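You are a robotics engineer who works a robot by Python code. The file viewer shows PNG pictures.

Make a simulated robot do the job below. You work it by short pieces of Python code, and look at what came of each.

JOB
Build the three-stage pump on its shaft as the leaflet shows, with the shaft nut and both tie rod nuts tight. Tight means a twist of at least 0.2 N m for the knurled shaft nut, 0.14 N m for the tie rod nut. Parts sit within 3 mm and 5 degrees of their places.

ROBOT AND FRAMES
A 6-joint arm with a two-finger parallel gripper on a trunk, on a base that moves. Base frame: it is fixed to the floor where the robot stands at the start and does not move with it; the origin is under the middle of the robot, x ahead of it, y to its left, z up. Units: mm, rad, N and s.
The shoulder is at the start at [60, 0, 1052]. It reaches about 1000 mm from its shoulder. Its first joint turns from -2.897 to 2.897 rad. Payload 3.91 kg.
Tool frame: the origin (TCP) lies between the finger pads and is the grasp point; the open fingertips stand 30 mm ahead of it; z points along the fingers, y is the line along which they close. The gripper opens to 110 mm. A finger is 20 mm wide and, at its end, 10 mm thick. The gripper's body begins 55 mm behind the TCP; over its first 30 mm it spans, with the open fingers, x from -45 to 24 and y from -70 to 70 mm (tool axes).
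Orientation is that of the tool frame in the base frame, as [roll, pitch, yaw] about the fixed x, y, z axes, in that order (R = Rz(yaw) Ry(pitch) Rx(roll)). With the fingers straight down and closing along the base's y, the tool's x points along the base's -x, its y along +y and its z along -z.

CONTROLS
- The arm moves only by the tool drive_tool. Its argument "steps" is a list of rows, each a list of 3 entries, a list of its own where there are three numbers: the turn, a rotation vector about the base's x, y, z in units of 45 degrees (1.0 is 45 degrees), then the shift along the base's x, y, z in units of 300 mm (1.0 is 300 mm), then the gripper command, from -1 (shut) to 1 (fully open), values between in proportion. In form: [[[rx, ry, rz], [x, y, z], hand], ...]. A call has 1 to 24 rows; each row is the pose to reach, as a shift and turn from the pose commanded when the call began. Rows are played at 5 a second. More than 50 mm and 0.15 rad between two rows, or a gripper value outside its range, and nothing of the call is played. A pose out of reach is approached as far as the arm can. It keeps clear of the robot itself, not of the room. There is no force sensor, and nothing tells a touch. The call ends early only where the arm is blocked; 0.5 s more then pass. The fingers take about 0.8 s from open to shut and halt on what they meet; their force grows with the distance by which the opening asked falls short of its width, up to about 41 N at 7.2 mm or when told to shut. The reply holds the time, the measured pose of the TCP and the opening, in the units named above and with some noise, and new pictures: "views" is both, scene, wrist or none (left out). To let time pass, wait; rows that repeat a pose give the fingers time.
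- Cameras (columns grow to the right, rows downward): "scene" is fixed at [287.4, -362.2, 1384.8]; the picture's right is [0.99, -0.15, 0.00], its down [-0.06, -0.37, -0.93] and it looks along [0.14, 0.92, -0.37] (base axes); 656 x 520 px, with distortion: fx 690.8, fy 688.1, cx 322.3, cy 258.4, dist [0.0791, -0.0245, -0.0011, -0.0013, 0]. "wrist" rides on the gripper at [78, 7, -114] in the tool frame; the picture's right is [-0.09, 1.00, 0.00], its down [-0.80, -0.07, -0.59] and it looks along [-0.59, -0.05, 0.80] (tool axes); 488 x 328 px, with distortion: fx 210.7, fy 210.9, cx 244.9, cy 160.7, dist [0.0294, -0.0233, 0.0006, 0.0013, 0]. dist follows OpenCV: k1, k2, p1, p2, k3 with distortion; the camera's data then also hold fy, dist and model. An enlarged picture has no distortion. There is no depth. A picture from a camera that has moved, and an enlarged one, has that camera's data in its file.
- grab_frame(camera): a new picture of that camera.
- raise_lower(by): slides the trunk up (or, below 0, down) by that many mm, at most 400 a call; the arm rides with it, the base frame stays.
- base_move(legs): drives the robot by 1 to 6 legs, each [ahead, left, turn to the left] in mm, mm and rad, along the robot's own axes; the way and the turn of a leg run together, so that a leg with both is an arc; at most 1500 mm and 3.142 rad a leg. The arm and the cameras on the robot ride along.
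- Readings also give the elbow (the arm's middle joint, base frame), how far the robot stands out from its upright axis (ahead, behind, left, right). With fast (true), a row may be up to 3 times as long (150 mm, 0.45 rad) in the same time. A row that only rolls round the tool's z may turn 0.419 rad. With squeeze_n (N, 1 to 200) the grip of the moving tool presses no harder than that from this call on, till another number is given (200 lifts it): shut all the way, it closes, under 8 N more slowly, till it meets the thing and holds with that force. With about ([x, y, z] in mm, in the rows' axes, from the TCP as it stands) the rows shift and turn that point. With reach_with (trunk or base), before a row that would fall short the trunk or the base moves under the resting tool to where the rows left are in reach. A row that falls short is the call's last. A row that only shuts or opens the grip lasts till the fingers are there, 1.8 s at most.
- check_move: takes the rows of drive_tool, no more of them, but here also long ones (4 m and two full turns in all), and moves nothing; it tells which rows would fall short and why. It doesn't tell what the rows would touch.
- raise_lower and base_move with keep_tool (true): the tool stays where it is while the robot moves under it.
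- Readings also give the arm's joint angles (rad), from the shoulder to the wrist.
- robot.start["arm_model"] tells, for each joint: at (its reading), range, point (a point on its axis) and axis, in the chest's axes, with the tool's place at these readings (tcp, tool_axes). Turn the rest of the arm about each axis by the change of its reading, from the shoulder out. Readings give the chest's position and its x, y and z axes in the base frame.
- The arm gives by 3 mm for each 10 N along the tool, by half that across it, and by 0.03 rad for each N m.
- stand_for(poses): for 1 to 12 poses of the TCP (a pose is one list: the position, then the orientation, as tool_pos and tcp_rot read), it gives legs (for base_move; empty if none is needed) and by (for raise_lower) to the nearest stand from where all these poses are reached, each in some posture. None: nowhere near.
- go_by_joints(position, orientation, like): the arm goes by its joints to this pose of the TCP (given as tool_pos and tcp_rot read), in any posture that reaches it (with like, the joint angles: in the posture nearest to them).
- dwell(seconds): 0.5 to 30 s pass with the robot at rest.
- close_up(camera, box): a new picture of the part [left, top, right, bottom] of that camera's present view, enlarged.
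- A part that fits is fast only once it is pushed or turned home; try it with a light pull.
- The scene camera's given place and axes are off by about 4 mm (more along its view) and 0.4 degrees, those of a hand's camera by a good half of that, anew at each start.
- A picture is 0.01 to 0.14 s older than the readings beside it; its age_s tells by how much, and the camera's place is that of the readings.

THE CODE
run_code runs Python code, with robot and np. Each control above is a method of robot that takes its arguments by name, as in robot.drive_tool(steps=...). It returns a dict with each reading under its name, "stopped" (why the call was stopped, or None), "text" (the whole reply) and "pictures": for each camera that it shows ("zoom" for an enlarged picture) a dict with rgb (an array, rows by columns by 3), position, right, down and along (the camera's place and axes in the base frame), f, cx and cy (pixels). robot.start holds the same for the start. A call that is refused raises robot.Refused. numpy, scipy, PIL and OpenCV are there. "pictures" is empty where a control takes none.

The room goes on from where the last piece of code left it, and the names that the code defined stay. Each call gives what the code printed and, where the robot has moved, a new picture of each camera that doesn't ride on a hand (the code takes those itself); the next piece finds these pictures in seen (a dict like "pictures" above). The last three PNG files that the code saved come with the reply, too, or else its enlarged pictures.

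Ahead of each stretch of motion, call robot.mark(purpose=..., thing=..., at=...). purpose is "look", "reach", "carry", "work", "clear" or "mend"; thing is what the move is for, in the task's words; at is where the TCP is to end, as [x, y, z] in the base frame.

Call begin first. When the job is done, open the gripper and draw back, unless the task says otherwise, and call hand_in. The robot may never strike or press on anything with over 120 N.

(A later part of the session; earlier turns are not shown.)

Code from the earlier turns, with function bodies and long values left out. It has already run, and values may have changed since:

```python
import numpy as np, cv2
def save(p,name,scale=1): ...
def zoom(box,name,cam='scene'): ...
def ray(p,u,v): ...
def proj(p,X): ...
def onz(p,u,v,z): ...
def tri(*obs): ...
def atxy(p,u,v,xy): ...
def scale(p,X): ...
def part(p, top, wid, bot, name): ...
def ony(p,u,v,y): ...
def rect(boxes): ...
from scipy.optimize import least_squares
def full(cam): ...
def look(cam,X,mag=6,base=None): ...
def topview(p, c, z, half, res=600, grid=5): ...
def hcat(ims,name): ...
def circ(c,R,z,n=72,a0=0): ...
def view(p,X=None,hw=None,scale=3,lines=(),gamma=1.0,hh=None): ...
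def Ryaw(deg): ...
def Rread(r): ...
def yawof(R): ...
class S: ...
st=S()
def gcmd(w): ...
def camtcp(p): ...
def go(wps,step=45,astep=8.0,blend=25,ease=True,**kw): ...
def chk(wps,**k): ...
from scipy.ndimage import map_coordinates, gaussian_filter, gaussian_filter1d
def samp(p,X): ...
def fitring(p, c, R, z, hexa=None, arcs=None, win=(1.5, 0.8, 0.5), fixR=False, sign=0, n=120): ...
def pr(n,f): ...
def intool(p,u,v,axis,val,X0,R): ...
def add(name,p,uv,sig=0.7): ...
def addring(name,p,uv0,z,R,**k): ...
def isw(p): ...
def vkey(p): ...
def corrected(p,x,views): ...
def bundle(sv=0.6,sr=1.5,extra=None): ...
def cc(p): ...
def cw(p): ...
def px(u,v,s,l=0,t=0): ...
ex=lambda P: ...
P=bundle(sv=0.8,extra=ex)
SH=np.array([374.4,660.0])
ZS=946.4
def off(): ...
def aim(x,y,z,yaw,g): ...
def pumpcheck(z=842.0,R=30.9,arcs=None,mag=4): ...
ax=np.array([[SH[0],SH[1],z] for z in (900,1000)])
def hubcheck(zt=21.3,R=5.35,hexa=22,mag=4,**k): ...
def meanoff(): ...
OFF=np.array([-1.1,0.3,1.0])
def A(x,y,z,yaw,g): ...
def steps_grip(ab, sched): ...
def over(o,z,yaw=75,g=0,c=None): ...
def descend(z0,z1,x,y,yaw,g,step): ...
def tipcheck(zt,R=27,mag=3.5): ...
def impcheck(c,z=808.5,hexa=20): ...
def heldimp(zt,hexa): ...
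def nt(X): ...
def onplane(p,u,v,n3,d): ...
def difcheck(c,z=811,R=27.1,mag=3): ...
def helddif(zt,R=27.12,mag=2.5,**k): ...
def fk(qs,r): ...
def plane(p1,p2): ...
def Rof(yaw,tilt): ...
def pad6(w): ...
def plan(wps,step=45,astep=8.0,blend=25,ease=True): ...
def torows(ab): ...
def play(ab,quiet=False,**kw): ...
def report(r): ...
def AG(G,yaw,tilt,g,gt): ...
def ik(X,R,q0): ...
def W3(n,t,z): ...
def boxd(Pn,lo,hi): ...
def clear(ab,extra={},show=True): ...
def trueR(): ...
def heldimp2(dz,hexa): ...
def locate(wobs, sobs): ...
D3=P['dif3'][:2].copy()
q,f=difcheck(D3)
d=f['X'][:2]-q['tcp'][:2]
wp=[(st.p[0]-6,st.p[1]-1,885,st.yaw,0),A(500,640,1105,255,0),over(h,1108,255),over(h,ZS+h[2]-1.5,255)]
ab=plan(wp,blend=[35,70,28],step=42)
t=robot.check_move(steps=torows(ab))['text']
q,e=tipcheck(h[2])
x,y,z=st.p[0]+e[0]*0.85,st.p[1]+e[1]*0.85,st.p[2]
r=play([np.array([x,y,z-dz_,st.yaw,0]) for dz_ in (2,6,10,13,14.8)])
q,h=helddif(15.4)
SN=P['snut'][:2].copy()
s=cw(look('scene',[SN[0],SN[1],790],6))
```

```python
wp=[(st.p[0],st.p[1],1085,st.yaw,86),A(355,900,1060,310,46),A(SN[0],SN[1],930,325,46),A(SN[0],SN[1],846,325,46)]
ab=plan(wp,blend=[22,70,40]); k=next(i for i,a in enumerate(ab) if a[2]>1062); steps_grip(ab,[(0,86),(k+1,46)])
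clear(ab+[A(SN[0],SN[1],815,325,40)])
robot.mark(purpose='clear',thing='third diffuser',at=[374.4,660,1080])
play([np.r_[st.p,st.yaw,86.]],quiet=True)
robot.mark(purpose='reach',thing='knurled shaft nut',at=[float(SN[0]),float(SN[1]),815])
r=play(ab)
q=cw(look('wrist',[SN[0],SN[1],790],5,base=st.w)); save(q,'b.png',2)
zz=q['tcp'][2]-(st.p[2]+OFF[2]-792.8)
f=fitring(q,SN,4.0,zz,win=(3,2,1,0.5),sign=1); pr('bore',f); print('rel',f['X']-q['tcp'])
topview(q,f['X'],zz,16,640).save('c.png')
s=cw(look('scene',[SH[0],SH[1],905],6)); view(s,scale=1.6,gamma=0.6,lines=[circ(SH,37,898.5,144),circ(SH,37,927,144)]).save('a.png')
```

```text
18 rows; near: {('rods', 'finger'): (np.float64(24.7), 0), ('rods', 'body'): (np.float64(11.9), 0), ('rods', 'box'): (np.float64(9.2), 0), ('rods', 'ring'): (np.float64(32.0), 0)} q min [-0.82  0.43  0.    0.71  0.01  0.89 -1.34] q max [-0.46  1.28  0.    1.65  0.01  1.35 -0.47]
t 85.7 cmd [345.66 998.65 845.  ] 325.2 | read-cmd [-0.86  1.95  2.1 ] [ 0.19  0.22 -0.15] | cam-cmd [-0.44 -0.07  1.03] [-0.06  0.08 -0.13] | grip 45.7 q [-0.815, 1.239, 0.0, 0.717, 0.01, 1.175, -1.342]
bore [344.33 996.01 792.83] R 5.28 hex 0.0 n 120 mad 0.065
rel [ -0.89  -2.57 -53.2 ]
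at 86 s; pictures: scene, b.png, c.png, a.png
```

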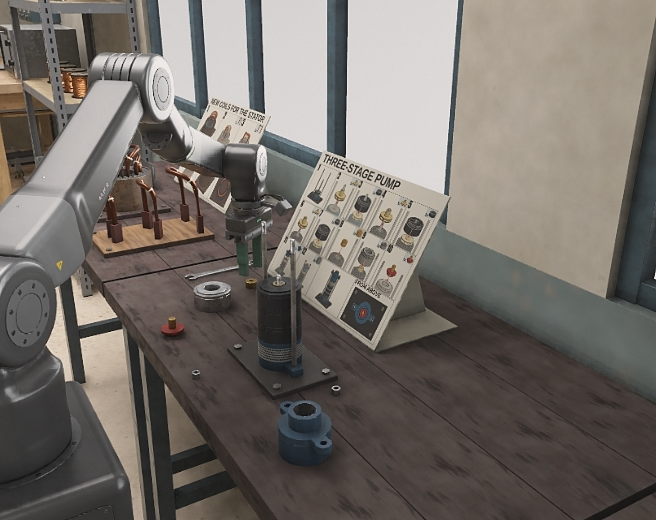

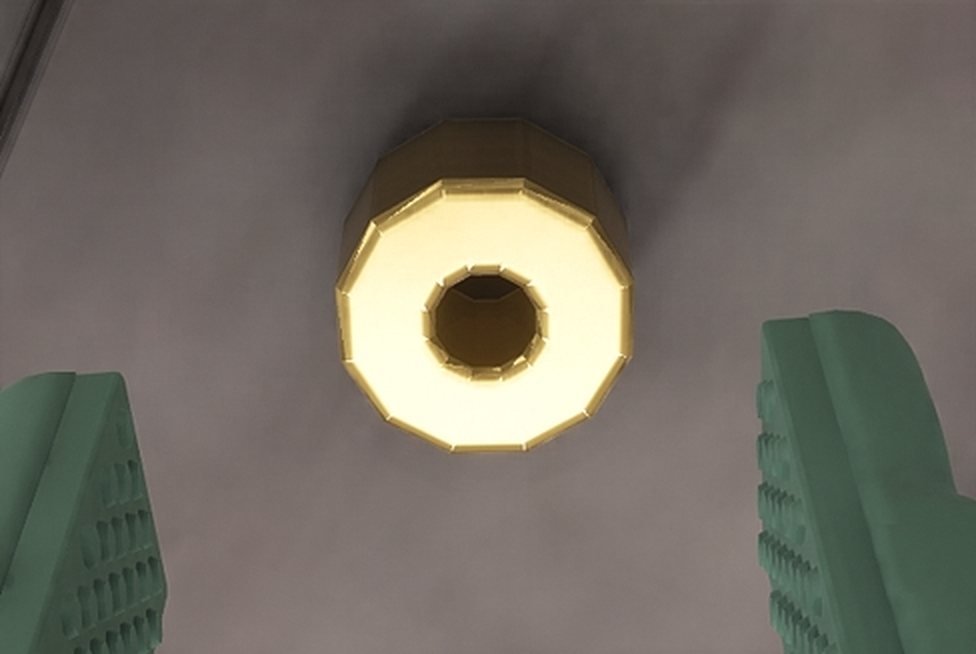

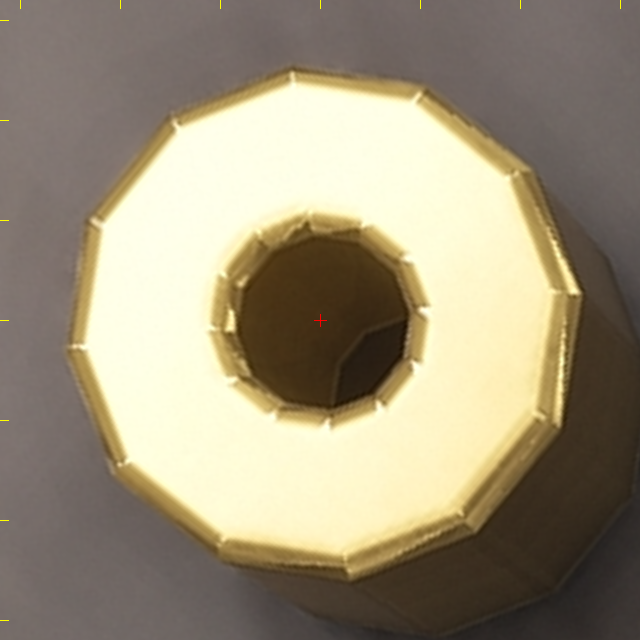

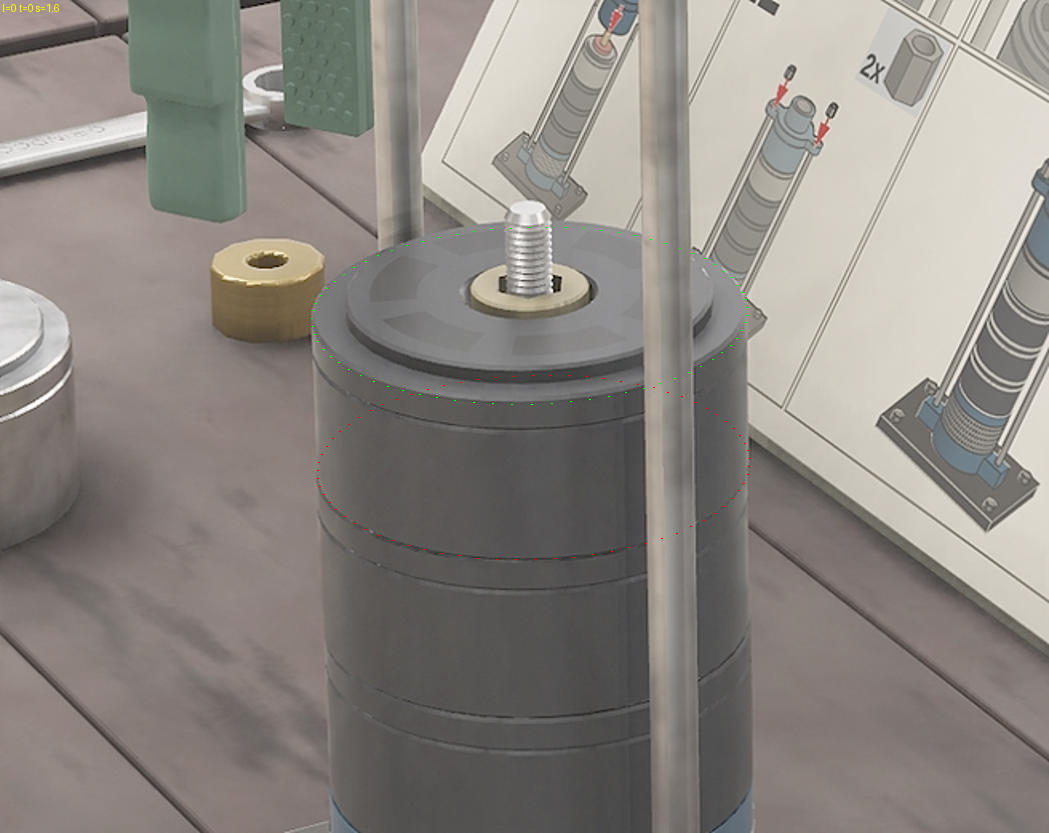

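```python
def fitpoly(p,c,R,z,nside,a0,win=(1.2,0.6,0.4),sign=0,arcs=None,keep=0.75):
    per=360/nside; q=np.array([c[0],c[1],R,a0],float); A_=np.arange(180)*2.0
    if arcs: A_=np.array([a for a in A_ if any((a-b0)%360<=(b1-b0) for b0,b1 in arcs)])
    rad=lambda a,q: q[2]/np.cos(np.radians((a-q[3])%per-per/2))
    for w in win:
        a=A_[np.abs((A_-q[3])%per-per/2)<keep*per/2]; t=np.linspace(-w,w,41); rr=rad(a,q)[:,None]+t[None]
        u=np.stack([np.cos(np.radians(a)),np.sin(np.radians(a))],1)
        X=np.concatenate([q[:2]+rr[...,None]*u[:,None],np.full(rr.shape+(1,),z)],2)
        I,ok=samp(p,X.reshape(-1,3)); I=I.reshape(len(a),41,3); ok=ok.reshape(len(a),41).all(1)
        G=np.gradient(gaussian_filter1d(I,1.5,axis=1),axis=1); g=np.linalg.norm(G,axis=2) if sign==0 else sign*G.sum(2)
        k=g.argmax(1); m=ok&(k>0)&(k<40); E=X[np.arange(len(a)),k][m][:,:2]
        def res(v):
            d=E-v[:2]; return np.r_[np.hypot(*d.T)-rad(np.degrees(np.arctan2(d[:,1],d[:,0])),v),1e-4*(v[3]-q[3])]
        o=least_squares(res,q,loss='cauchy',f_scale=0.1); q=o.x
    return dict(X=np.array([q[0],q[1],z]),R=round(q[2],2),hex=round(q[3],1),n=int(m.sum()),mad=round(float(np.median(np.abs(o.fun))),3),uv=proj(p,[q[0],q[1],z])[0],p=p)
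f=fitpoly(q,f['X'],11.6,zz,12,6,sign=-1); pr('face',f)
q2=dict(q); q2['position']=q['position']-q['tcp']+st.p+OFF
X,e_=tri((q2,*f['uv']),(s,*px(266,260,1.6))); print(X,e_)
ZN=X[2]; f=fitpoly(q2,X,11.5,ZN,12,6,sign=-1); pr('face',f); RNUT=f['R']
yw=(f['hex']+15+90-321)%30; yw=321+(yw if yw<15 else yw-30); print(yw)
ab=plan([A(f['X'][0],f['X'][1],ZN+21,yw,38)],step=25); steps_grip(ab,[(0,38)])
ab+=[np.r_[ab[-1][:4],0.]]
robot.mark(purpose='reach',thing='knurled shaft nut',at=[float(X[0]),float(X[1]),float(ZN+21)])
r=play(ab)
def heldnut(zt=21,a0=None):
    q=cw(look('wrist',st.p+[0,0,-zt],5,base=st.w)); y=yawof(q['Rt'])
    for it in range(2):
        X=q['tcp']+q['Rt']@[0,0,zt]; f=fitpoly(q,X,RNUT,X[2],12,y+15 if a0 is None else a0,sign=-1,arcs=[(y-65,y+65),(y+115,y+245)]); h=q['Rt'].T@(f['X']-q['tcp'])
        print('zt',round(zt,2),'R',f['R'],'rot',round((f['hex']-y)%30-15,1),'mad',f['mad'],'in tool',h)
        zt=(zt+112.5)*RNUT/f['R']-112.5
    return q,h
q,h=heldnut(); save(q,'b.png',2)
s=cw(look('scene',[SN[0],SN[1],800],6)); view(s,[SN[0],SN[1],800],110,4).save('a.png')
```

```text
face [344.27 996.03 792.83] R 11.49 hex 6.1 n 144 mad 0.042
[344.02 996.03 793.99] [0.03, 0.03]
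face [344.04 996.04 793.99] R 11.41 hex 6.1 n 144 mad 0.044
321.1
t 88.1 cmd [345.14 995.74 813.99] 321.3 | read-cmd [-2.04  2.36  1.61] [-0.17  0.21 -0.09] | cam-cmd [-1.    1.02  0.52] [-0.24  0.23  0.09] | grip 24.2 q [-0.815, 1.279, 0.0, 0.728, 0.01, 1.129, -1.278]
zt 21 R 11.49 rot -0.6 mad 0.041 in tool [-1.13 -0.11 21.  ]
zt 20.07 R 11.41 rot -0.5 mad 0.043 in tool [-0.58 -0.04 20.07]
at 88 s; pictures: scene, b.png, a.png
```

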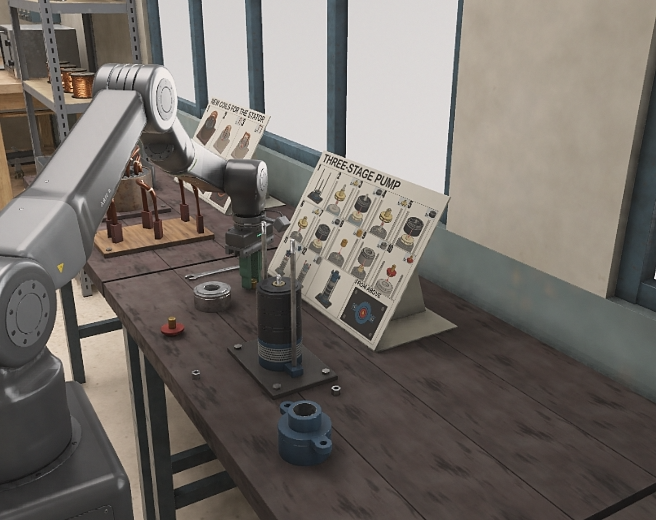

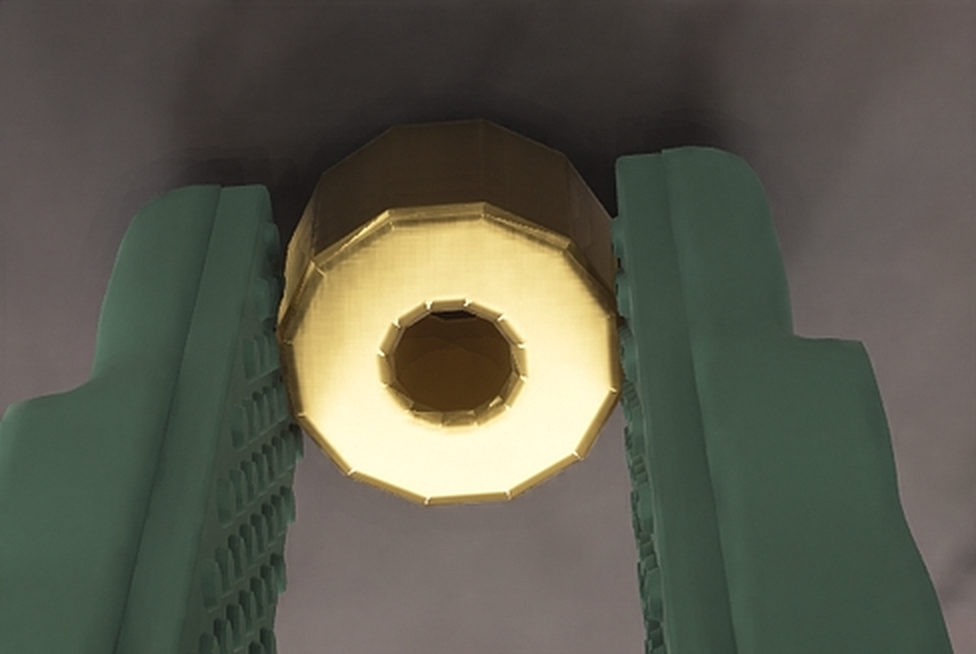

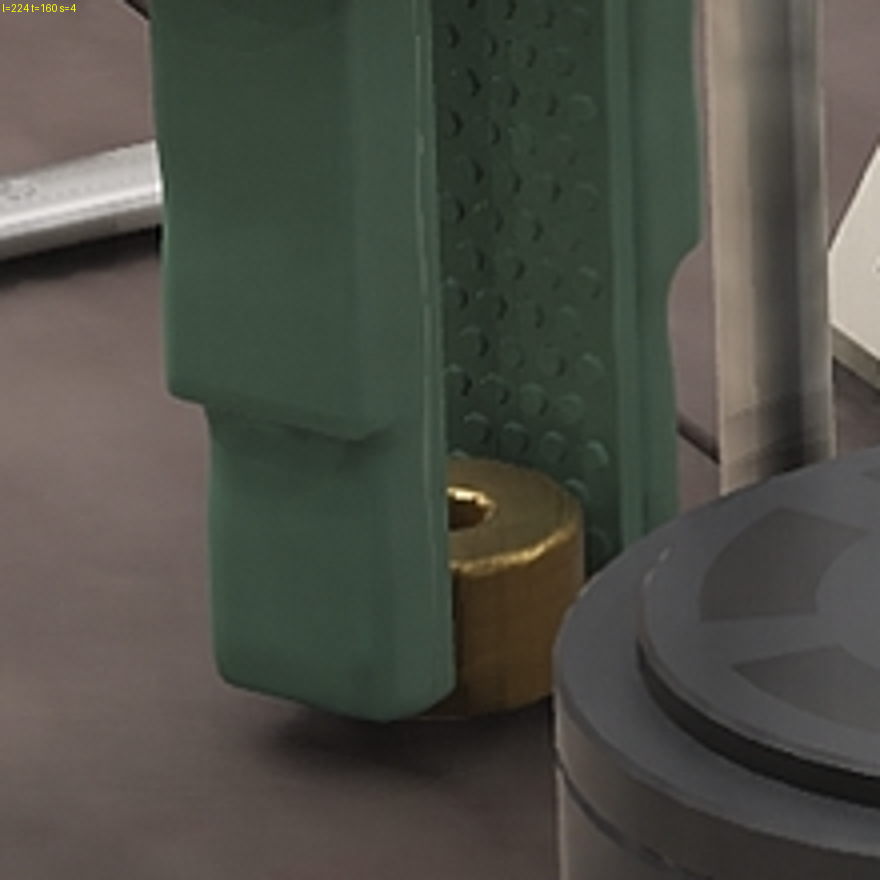

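```python
h=np.array([-0.7,-0.05,20.3])
wp=[(st.p[0],st.p[1],930,st.yaw,0),A(362,830,1078,360,0),over(h,1080,391),over(h,1020,391)]
ab=plan(wp,blend=[60,70,22],step=42)
for a in ab: print(a)
clear(ab)
robot.mark(purpose='carry',thing='knurled shaft nut',at=[374.4,660,981])
r=play(ab)
q,h2=heldnut(20.3)
q=cw(look('wrist',[SH[0],SH[1],958],5,base=st.w)); save(q,'b.png',2)
zs=q['tcp'][2]-(st.p[2]+OFF[2]-ZS)
g=fitring(q,SH+(q['tcp']-st.p-OFF)[:2],2.98,zs,win=(1.5,0.8,0.5)); pr('tip',g)
s=cw(look('scene',[SH[0],SH[1],975],6)); 
zt=st.p[2]+OFF[2]
view(s,scale=1.8,lines=[ax,circ(SH,12.6,zt-20.3),circ(SH,12.6,zt-36.2)]).save('a.png')
print('tip - nut',g['X'][:2]-(q['tcp']+q['Rt']@[h[0],h[1],36])[:2])
```

```text
[345.14 995.74 830.58 321.3    0.     0.  ]
[345.14 995.74 863.76 321.3    0.     0.  ]
[345.57 991.73 904.91 322.24   0.     0.  ]
[347.4  974.87 942.53 326.19   0.     0.  ]
[350.4  947.13 973.04 332.69   0.     0.  ]
[ 353.75  916.17 1000.45  339.94    0.      0.  ]
[ 357.1   885.21 1027.85  347.19    0.      0.  ]
[ 360.51  852.15 1052.55  354.67    0.      0.  ]
[ 363.99  814.51 1069.37  362.51    0.      0.  ]
[ 367.36  774.   1077.12  370.34    0.      0.  ]
[ 370.55  732.66 1078.14  377.93    0.      0.  ]
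[ 373.72  691.31 1078.63  385.48    0.      0.  ]
[ 376.11  660.18 1060.48  391.17    0.      0.  ]
[ 376.13  660.02 1032.83  391.2     0.      0.  ]
[ 376.13  660.02 1019.    391.2     0.      0.  ]
15 rows; near: {('rods', 'finger'): (np.float64(20.2), 14)} q min [-0.82  0.44  0.    0.74  0.01  1.04 -2.85] q max [-0.46  1.25  0.    1.59  0.01  1.3  -1.27]
t 91.4 cmd [ 376.13  660.02 1019.  ] 391.2 | read-cmd [-0.43 -0.12  1.7 ] [-0.19  0.02  0.03] | cam-cmd [-0.5   0.12  2.25] [-0.2   0.02  0.03] | grip 24.2 q [-0.457, 0.51, 0.0, 1.588, 0.01, 1.04, -2.855]
zt 20.3 R 12.1 rot -0.4 mad 0.041 in tool [ 0.1   0.13 20.3 ]
zt 12.73 R 11.28 rot 0.7 mad 0.2 in tool [ 0.4  -0.27 12.73]
tip [374.26 659.67 947.65] R 2.98 hex 0.0 n 120 mad 0.026
tip - nut [-0.72 -0.02]
at 91 s; pictures: scene, b.png, a.png
```

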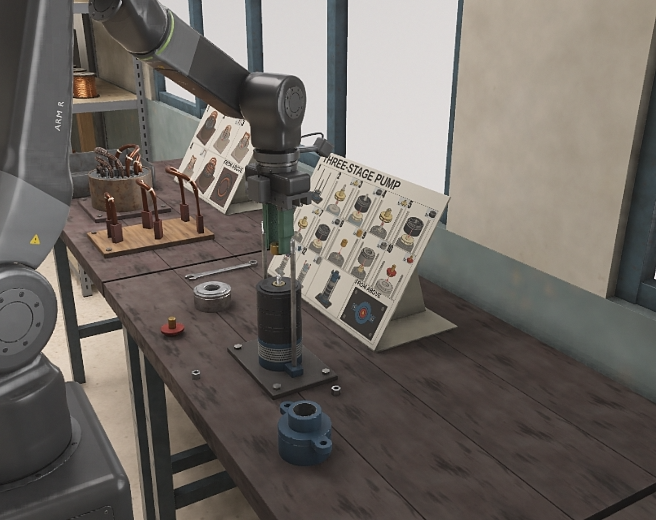

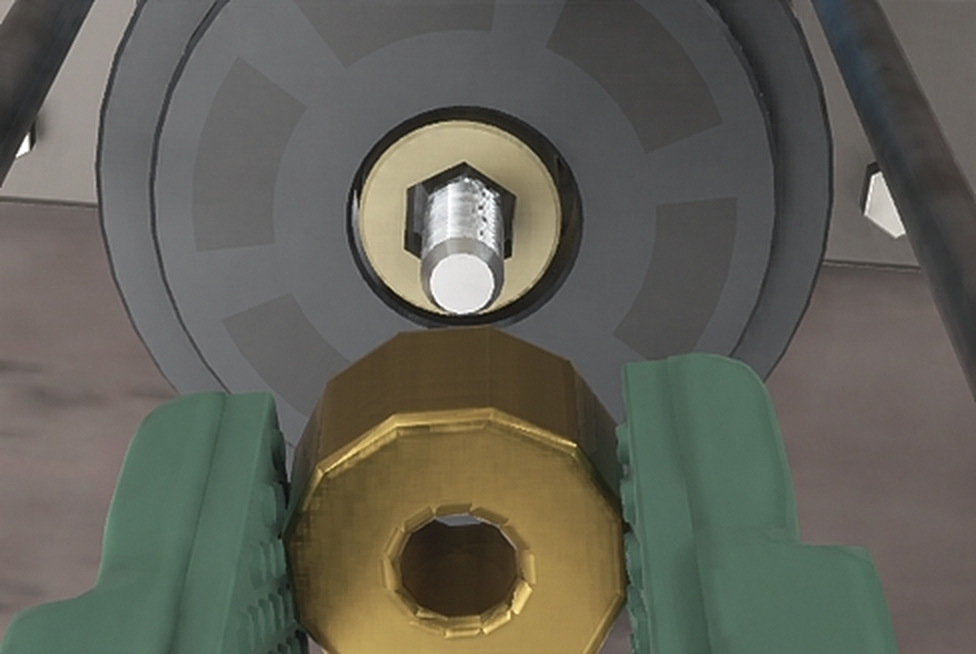

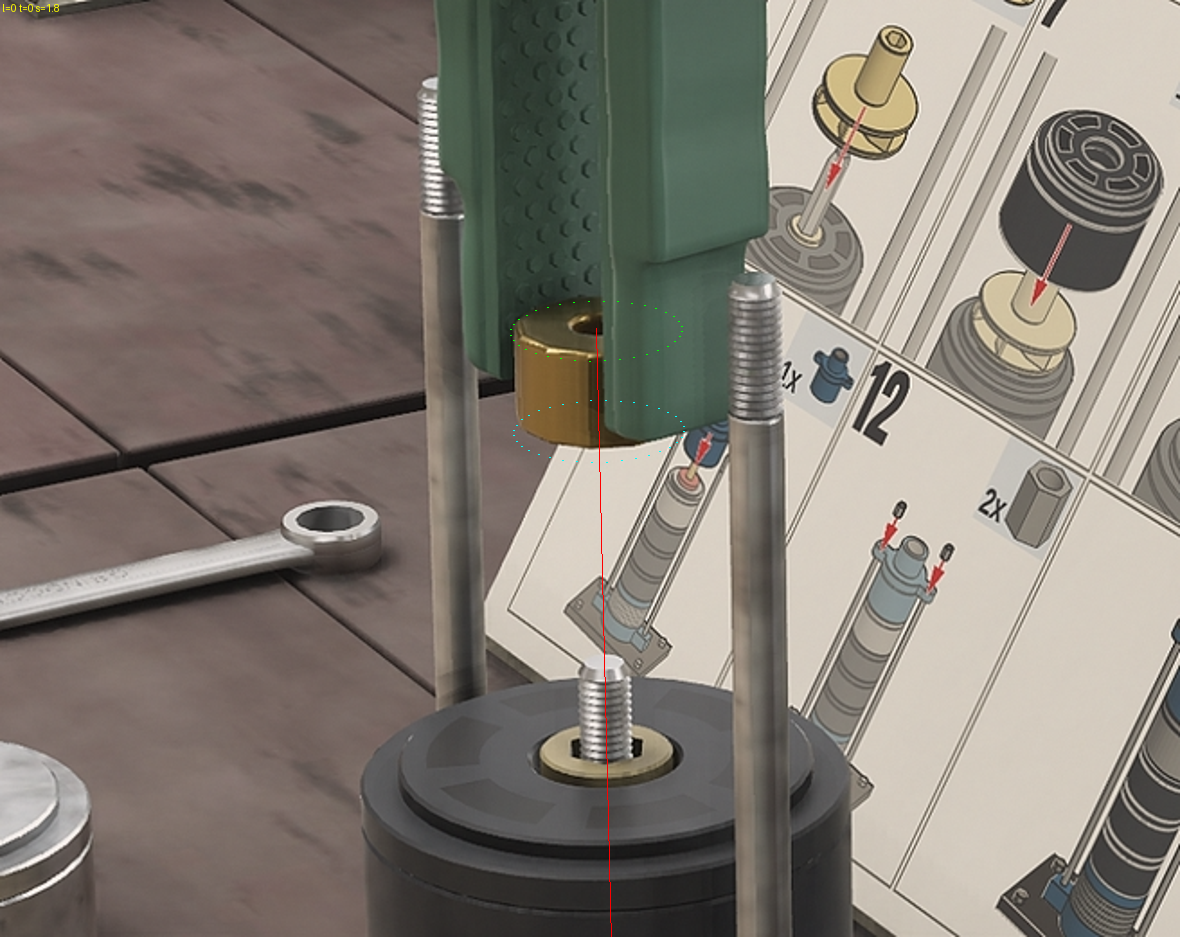

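```python
x,y,z=st.p[0]-0.8,st.p[1]-0.1,st.p[2]
r=play([np.array([x,y,z-dz_,st.yaw,0]) for dz_ in (8,20,30,35,38,40,41.3)])
def nutview(ztop,name='a.png',c=None,R=12.6,H=15.3,hw=110):
    c=SH if c is None else c
    s=cw(look('scene',[c[0],c[1],ztop-5],6)); view(s,[c[0],c[1],ztop-5],hw,4,gamma=0.8,lines=[circ(c,R,ztop),circ(c,R,ztop-H)]).save(name); return s
s=nutview(959.1)
q=cw(look('wrist',st.p+[0,0,-22],5,base=st.w)); save(q,'b.png',2)
```

```text
t 93.0 cmd [375.33 659.92 977.7 ] 391.2 | read-cmd [-1.93  0.28  2.8 ] [-0.19  0.02 -0.03] | cam-cmd [-0.1  -0.5   1.52] [-0.05 -0.09 -0.03] | grip 24.2 q [-0.461, 0.574, 0.0, 1.634, 0.01, 0.93, -2.852]
at 93 s; pictures: scene, a.png, b.png
```

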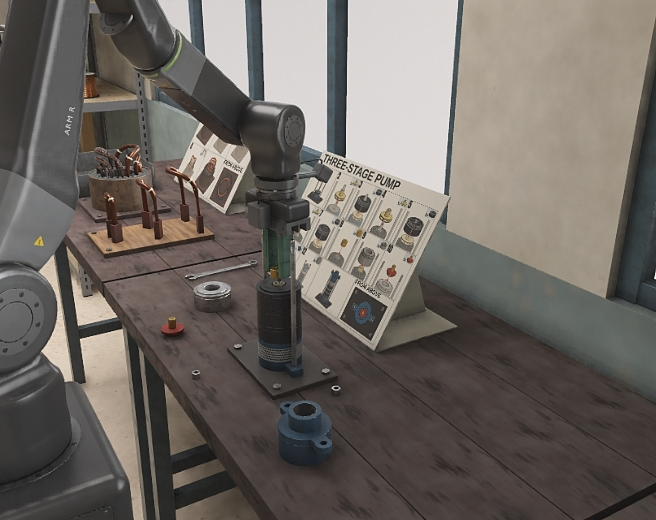

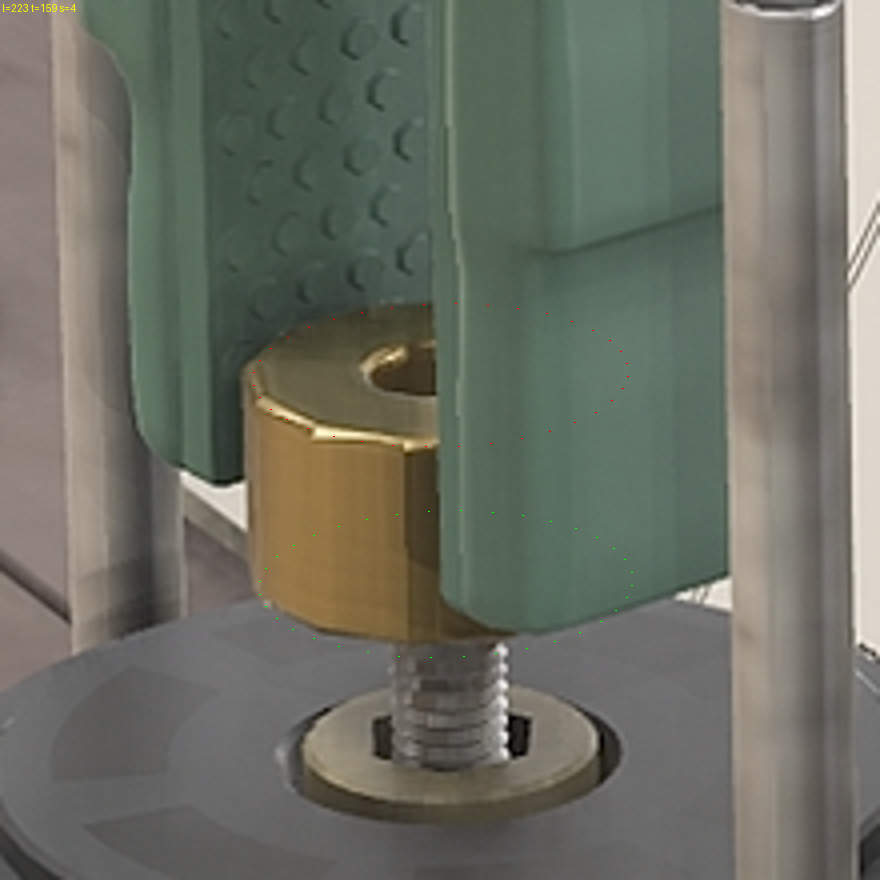

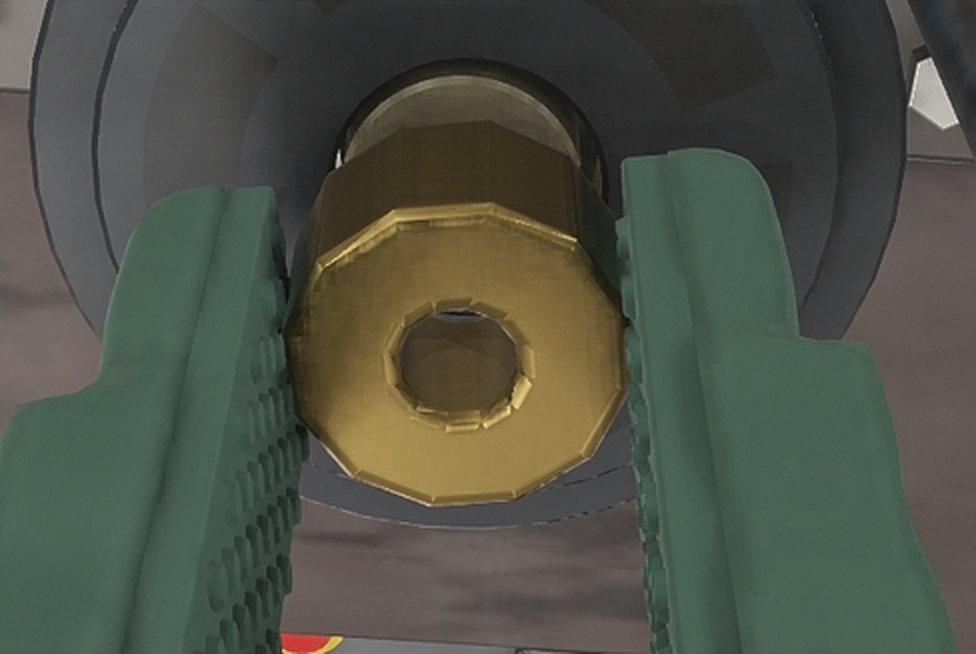

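```python
def rollrows(dyaw,dz=0.,g=None,ecc=(0,0),per=23.6):
    n=int(np.ceil(abs(dyaw)/per)); g=st.g if g is None else g; out=[]
    e0=Ryaw(st.yaw)@np.array([ecc[0],ecc[1],0.])
    for i in range(1,n+1):
        y=st.yaw+dyaw*i/n; p=st.p+e0-Ryaw(y)@np.array([ecc[0],ecc[1],0.])+[0,0,dz*i/n]
        out.append(np.r_[p,y,g,0])
    return out
robot.mark(purpose='work',thing='knurled shaft nut',at=[374.4,660,977])
try:
    r=play(rollrows(-330,-2.4,0,ecc=(-0.6,0))); print('shift with roll accepted')
except robot.Refused as ex:
    print('refused',ex)
s=nutview(957.5)
q=cw(look('wrist',st.p+[0,0,-22],5,base=st.w)); save(q,'b.png',2)
```

```text
t 96.1 cmd [375.1  660.13 975.3 ] 61.2 | read-cmd [-1.9   0.17  2.1 ] [-0.18  0.14 -0.01] | cam-cmd [-1.62 -0.07  1.45] [-0.15 -0.15  0.08] | grip 24.2 q [-0.463, 0.578, 0.0, 1.634, 0.009, 0.929, 2.908]
shift with roll accepted
at 96 s; pictures: scene, a.png, b.png
```

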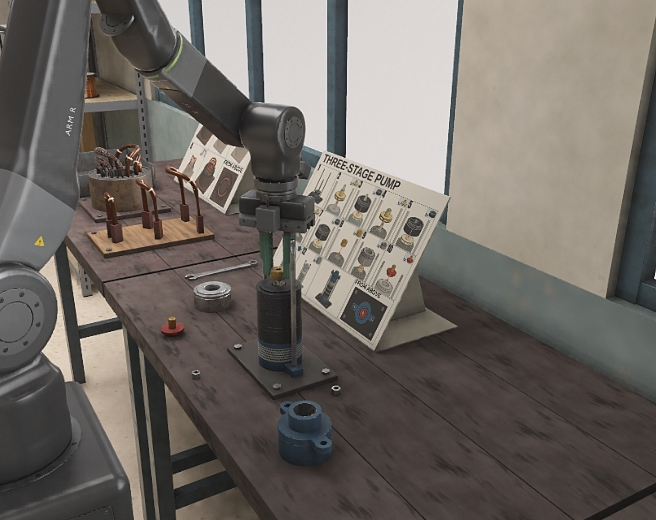

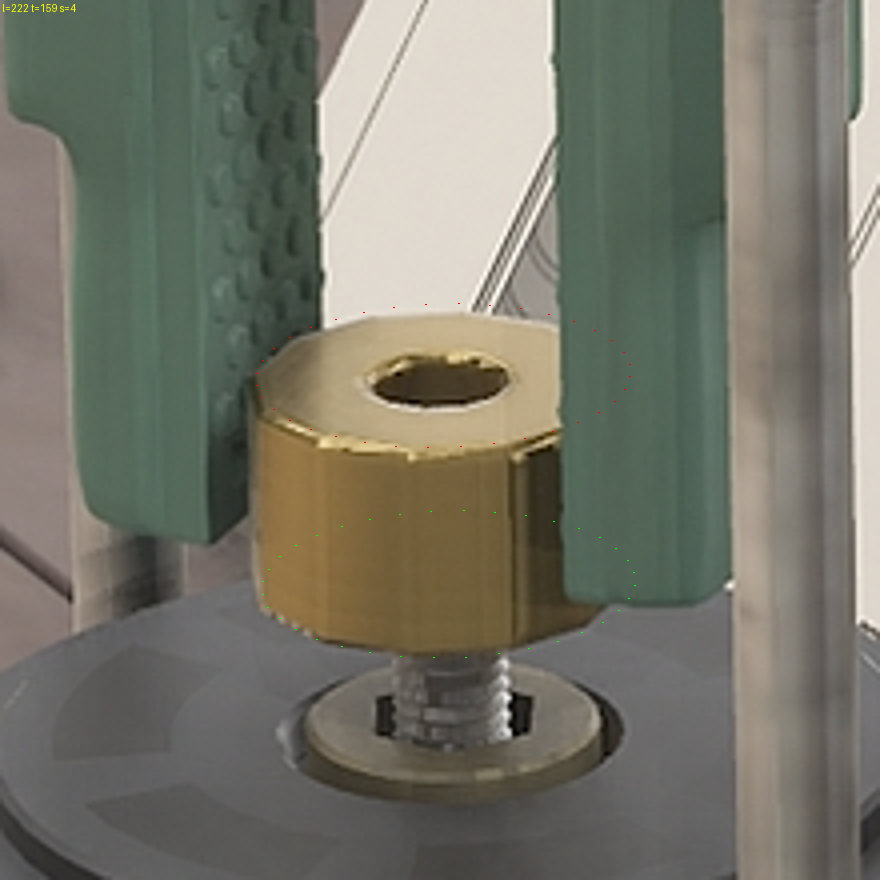

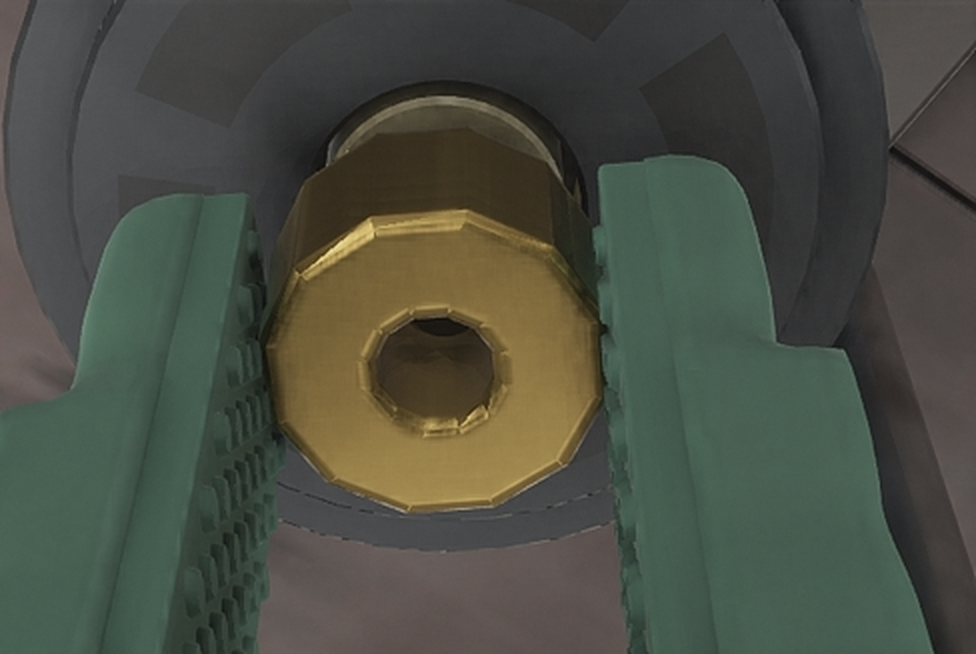

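```python
def nuttop(c,z0,R=5.2,mag=6):
    s=cw(look('scene',[c[0],c[1],z0],mag))
    return s
ab=[np.r_[st.p,st.yaw,33.,0]]; play(ab,quiet=True)
ab=rollrows(330,0,33.)
tgt=np.array([374.8,659.8])
for i,a in enumerate(ab): a[:2]+= (tgt-st.p[:2])*(i+1)/len(ab)
r=play(ab)
s=nutview(957.0)
q=cw(look('wrist',st.p+[0,0,-22],5,base=st.w)); save(q,'b.png',2)
```

```text
t 100.4 cmd [374.8 659.8 975.3] 391.2 | read-cmd [-1.7  0.2  1.8] [ 0.06 -0.03 -0.26] | cam-cmd [-0.51  0.48  0.8 ] [ 0.03 -0.14 -0.11] | grip 33.3 q [-0.461, 0.578, 0.0, 1.637, 0.014, 0.922, -2.854]
at 100 s; pictures: scene, a.png, b.png
```

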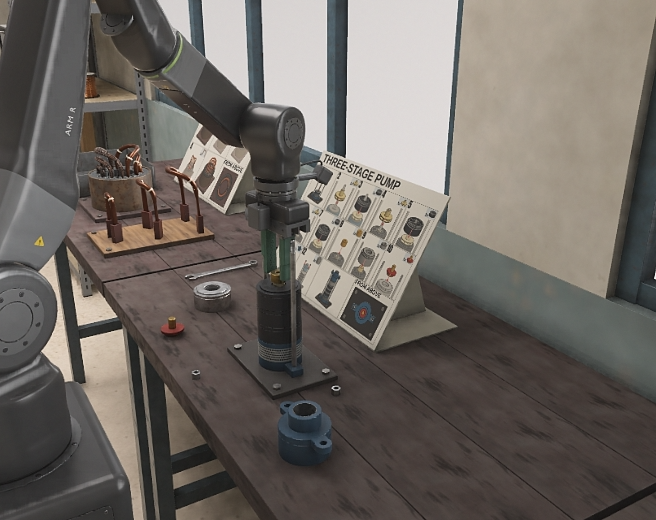

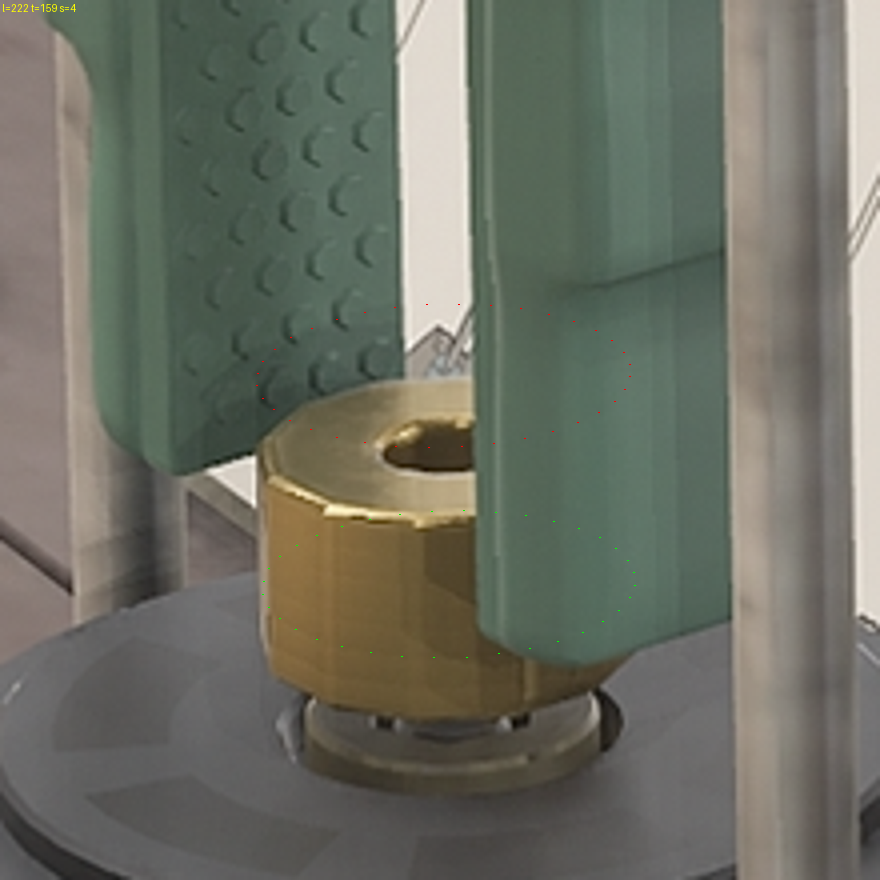

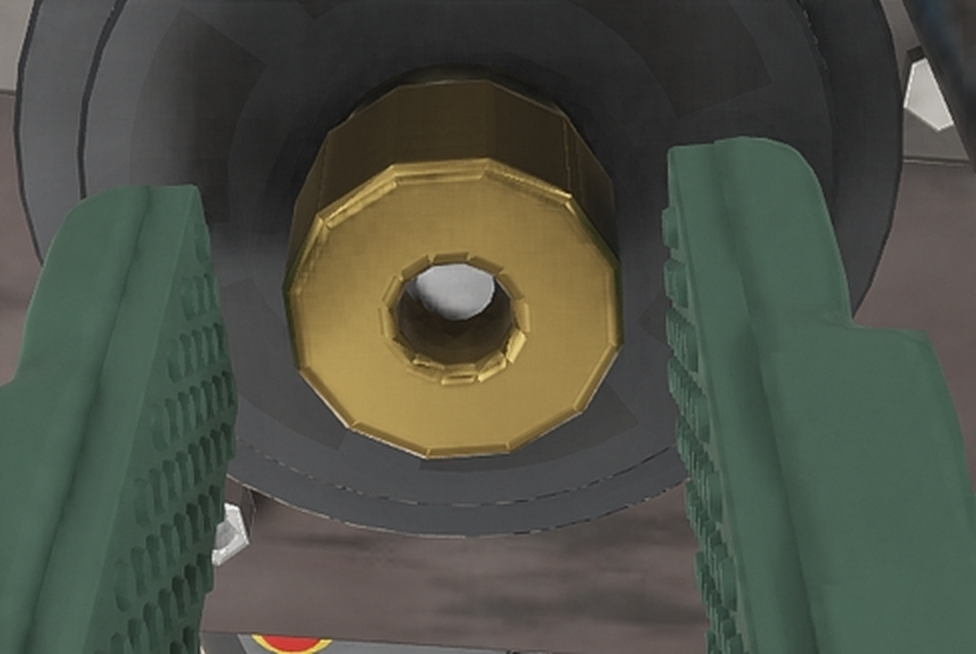

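```python
def nutfit(s,c,z0,R=5.2):
    f=fitring(s,c,R,z0,win=(2.0,1.2,0.6),arcs=[(120,300)],fixR=True); X=atxy(s,*f['uv'],c); return X
h=intool(q,*px(456,317,2),2,25.5,q['tcp'],q['Rt']); print('nut in tool',h)
w_=Ryaw(st.yaw)@np.array([h[0],h[1],0])
play([np.r_[st.p[:2]+w_[:2],971.2,st.yaw,33.,0],np.r_[st.p[:2]+w_[:2],971.2,st.yaw,0.,0]],quiet=True)
r=play(rollrows(-330,-2.0,0))
s=nutview(950.6)
q=cw(look('wrist',st.p+[0,0,-22],5,base=st.w)); save(q,'b.png',2)
s2=cw(look('scene',[SH[0],SH[1],1020],6)); view(s2,scale=1.5).save('c.png')
```

```text
nut in tool [-0.17  0.91 25.5 ]
t 104.8 cmd [375.12 658.94 969.2 ] 61.2 | read-cmd [-0.92  0.86  2.2 ] [-0.14 -0.02 -0.29] | cam-cmd [-0.67 -0.04  2.6 ] [-0.01 -0.16 -0.12] | grip 24.4 q [-0.461, 0.586, 0.0, 1.642, 0.01, 0.909, 2.911]
at 105 s; pictures: scene, a.png, b.png, c.png
```

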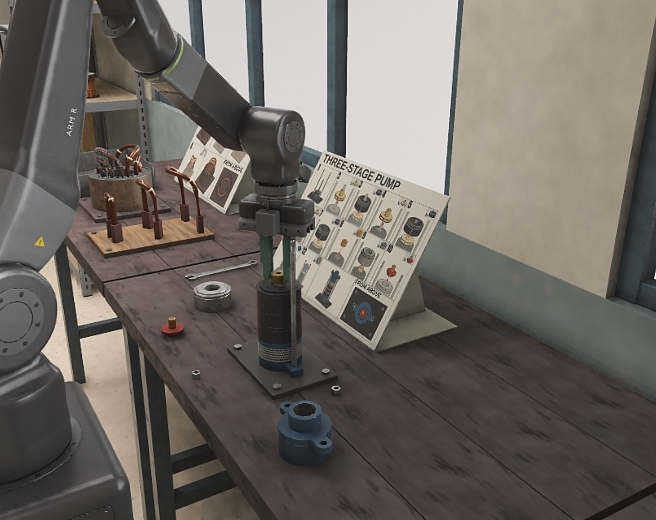

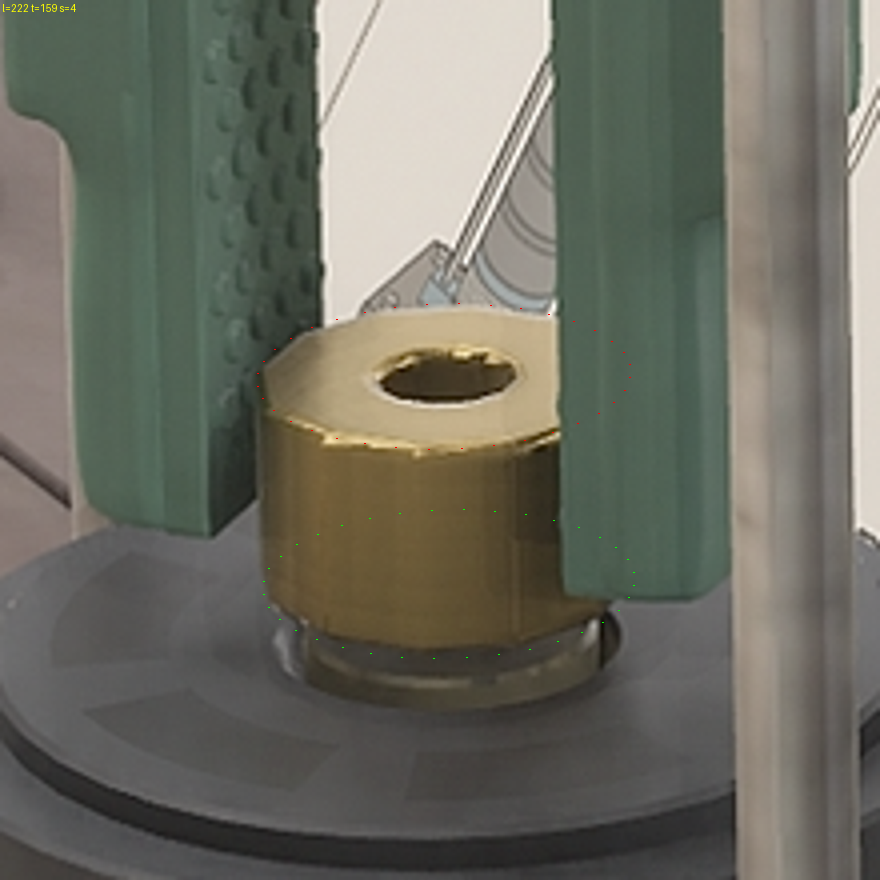

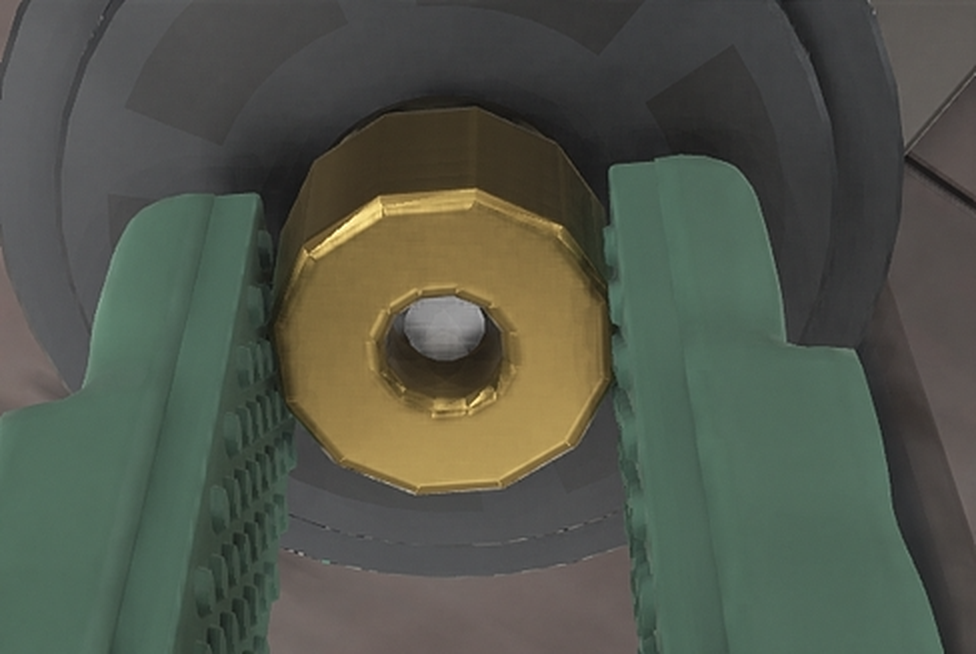

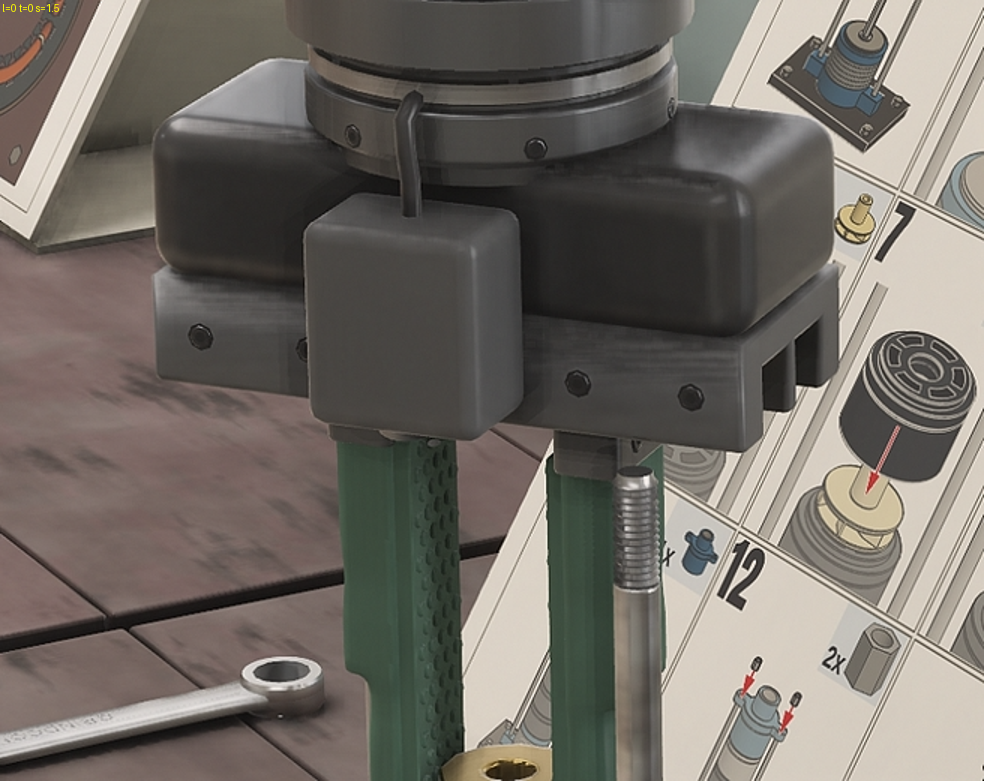

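```python
def boretop(c,z0,R=4.6,name=None):
    s=cw(look('scene',[c[0],c[1],z0],6))
    # centroid of the dark bore
    u,v=proj(s,[c[0],c[1],z0])[0]; im=s['rgb'].astype(float).sum(2); hw=24
    sub=im[int(v)-14:int(v)+15,int(u)-hw:int(u)+hw+1]; thr=(sub.min()+np.median(sub))/2
    from scipy.ndimage import label
    lab,n=label(sub<thr); k=lab[14,hw] or np.bincount(lab[lab>0]).argmax(); yy,xx=np.nonzero(lab==k)
    return atxy(s,xx.mean()+int(u)-hw,yy.mean()+int(v)-14,c),len(xx),s
print(boretop(SH,950.6)[:2])
def stroke(opening,zstart,turn=330,back=330,xy=None,pitch=1.25,extra=0.1):
    play([np.r_[st.p,st.yaw,opening,0]],quiet=True)
    ab=rollrows(back,zstart-st.p[2],opening)
    if xy is not None:
        for i,a in enumerate(ab): a[:2]+=(np.array(xy)-st.p[:2])*(i+1)/len(ab)
    play(ab+[np.r_[ab[-1][:4],0.,0]],quiet=True)
    return play(rollrows(-turn,-turn/360*pitch-extra,0.))
for k in range(2):
    r=stroke(33.,970.3,xy=(375.1,659.3))
    X,n,s=boretop(SH,950.6-1.15*(k+1)); print(X,n)
s=nutview(948.3)
q=cw(look('wrist',st.p+[0,0,-22],5,base=st.w)); save(q,'b.png',2)
```

```text
(array([374.65, 659.98, 950.4 ]), 303)
t 112.7 cmd [375.1  659.3  969.05] 61.2 | read-cmd [-1.1   0.5   1.65] [-0.04  0.05 -0.47] | cam-cmd [-0.83  0.74  2.34] [ 0.02 -0.1  -0.36] | grip 24.0 q [-0.459, 0.586, 0.0, 1.644, 0.01, 0.906, 2.911]
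[374.62 659.98 949.28] 305
t 121.0 cmd [375.1  659.3  969.05] 61.2 | read-cmd [-1.1   0.9   2.65] [ 0.02  0.16 -0.29] | cam-cmd [-0.7   0.92  2.18] [ 0.06  0.01 -0.24] | grip 24.1 q [-0.459, 0.588, 0.0, 1.642, 0.012, 0.908, 2.909]
[374.74 659.97 948.45] 225
at 121 s; pictures: scene, a.png, b.png
```

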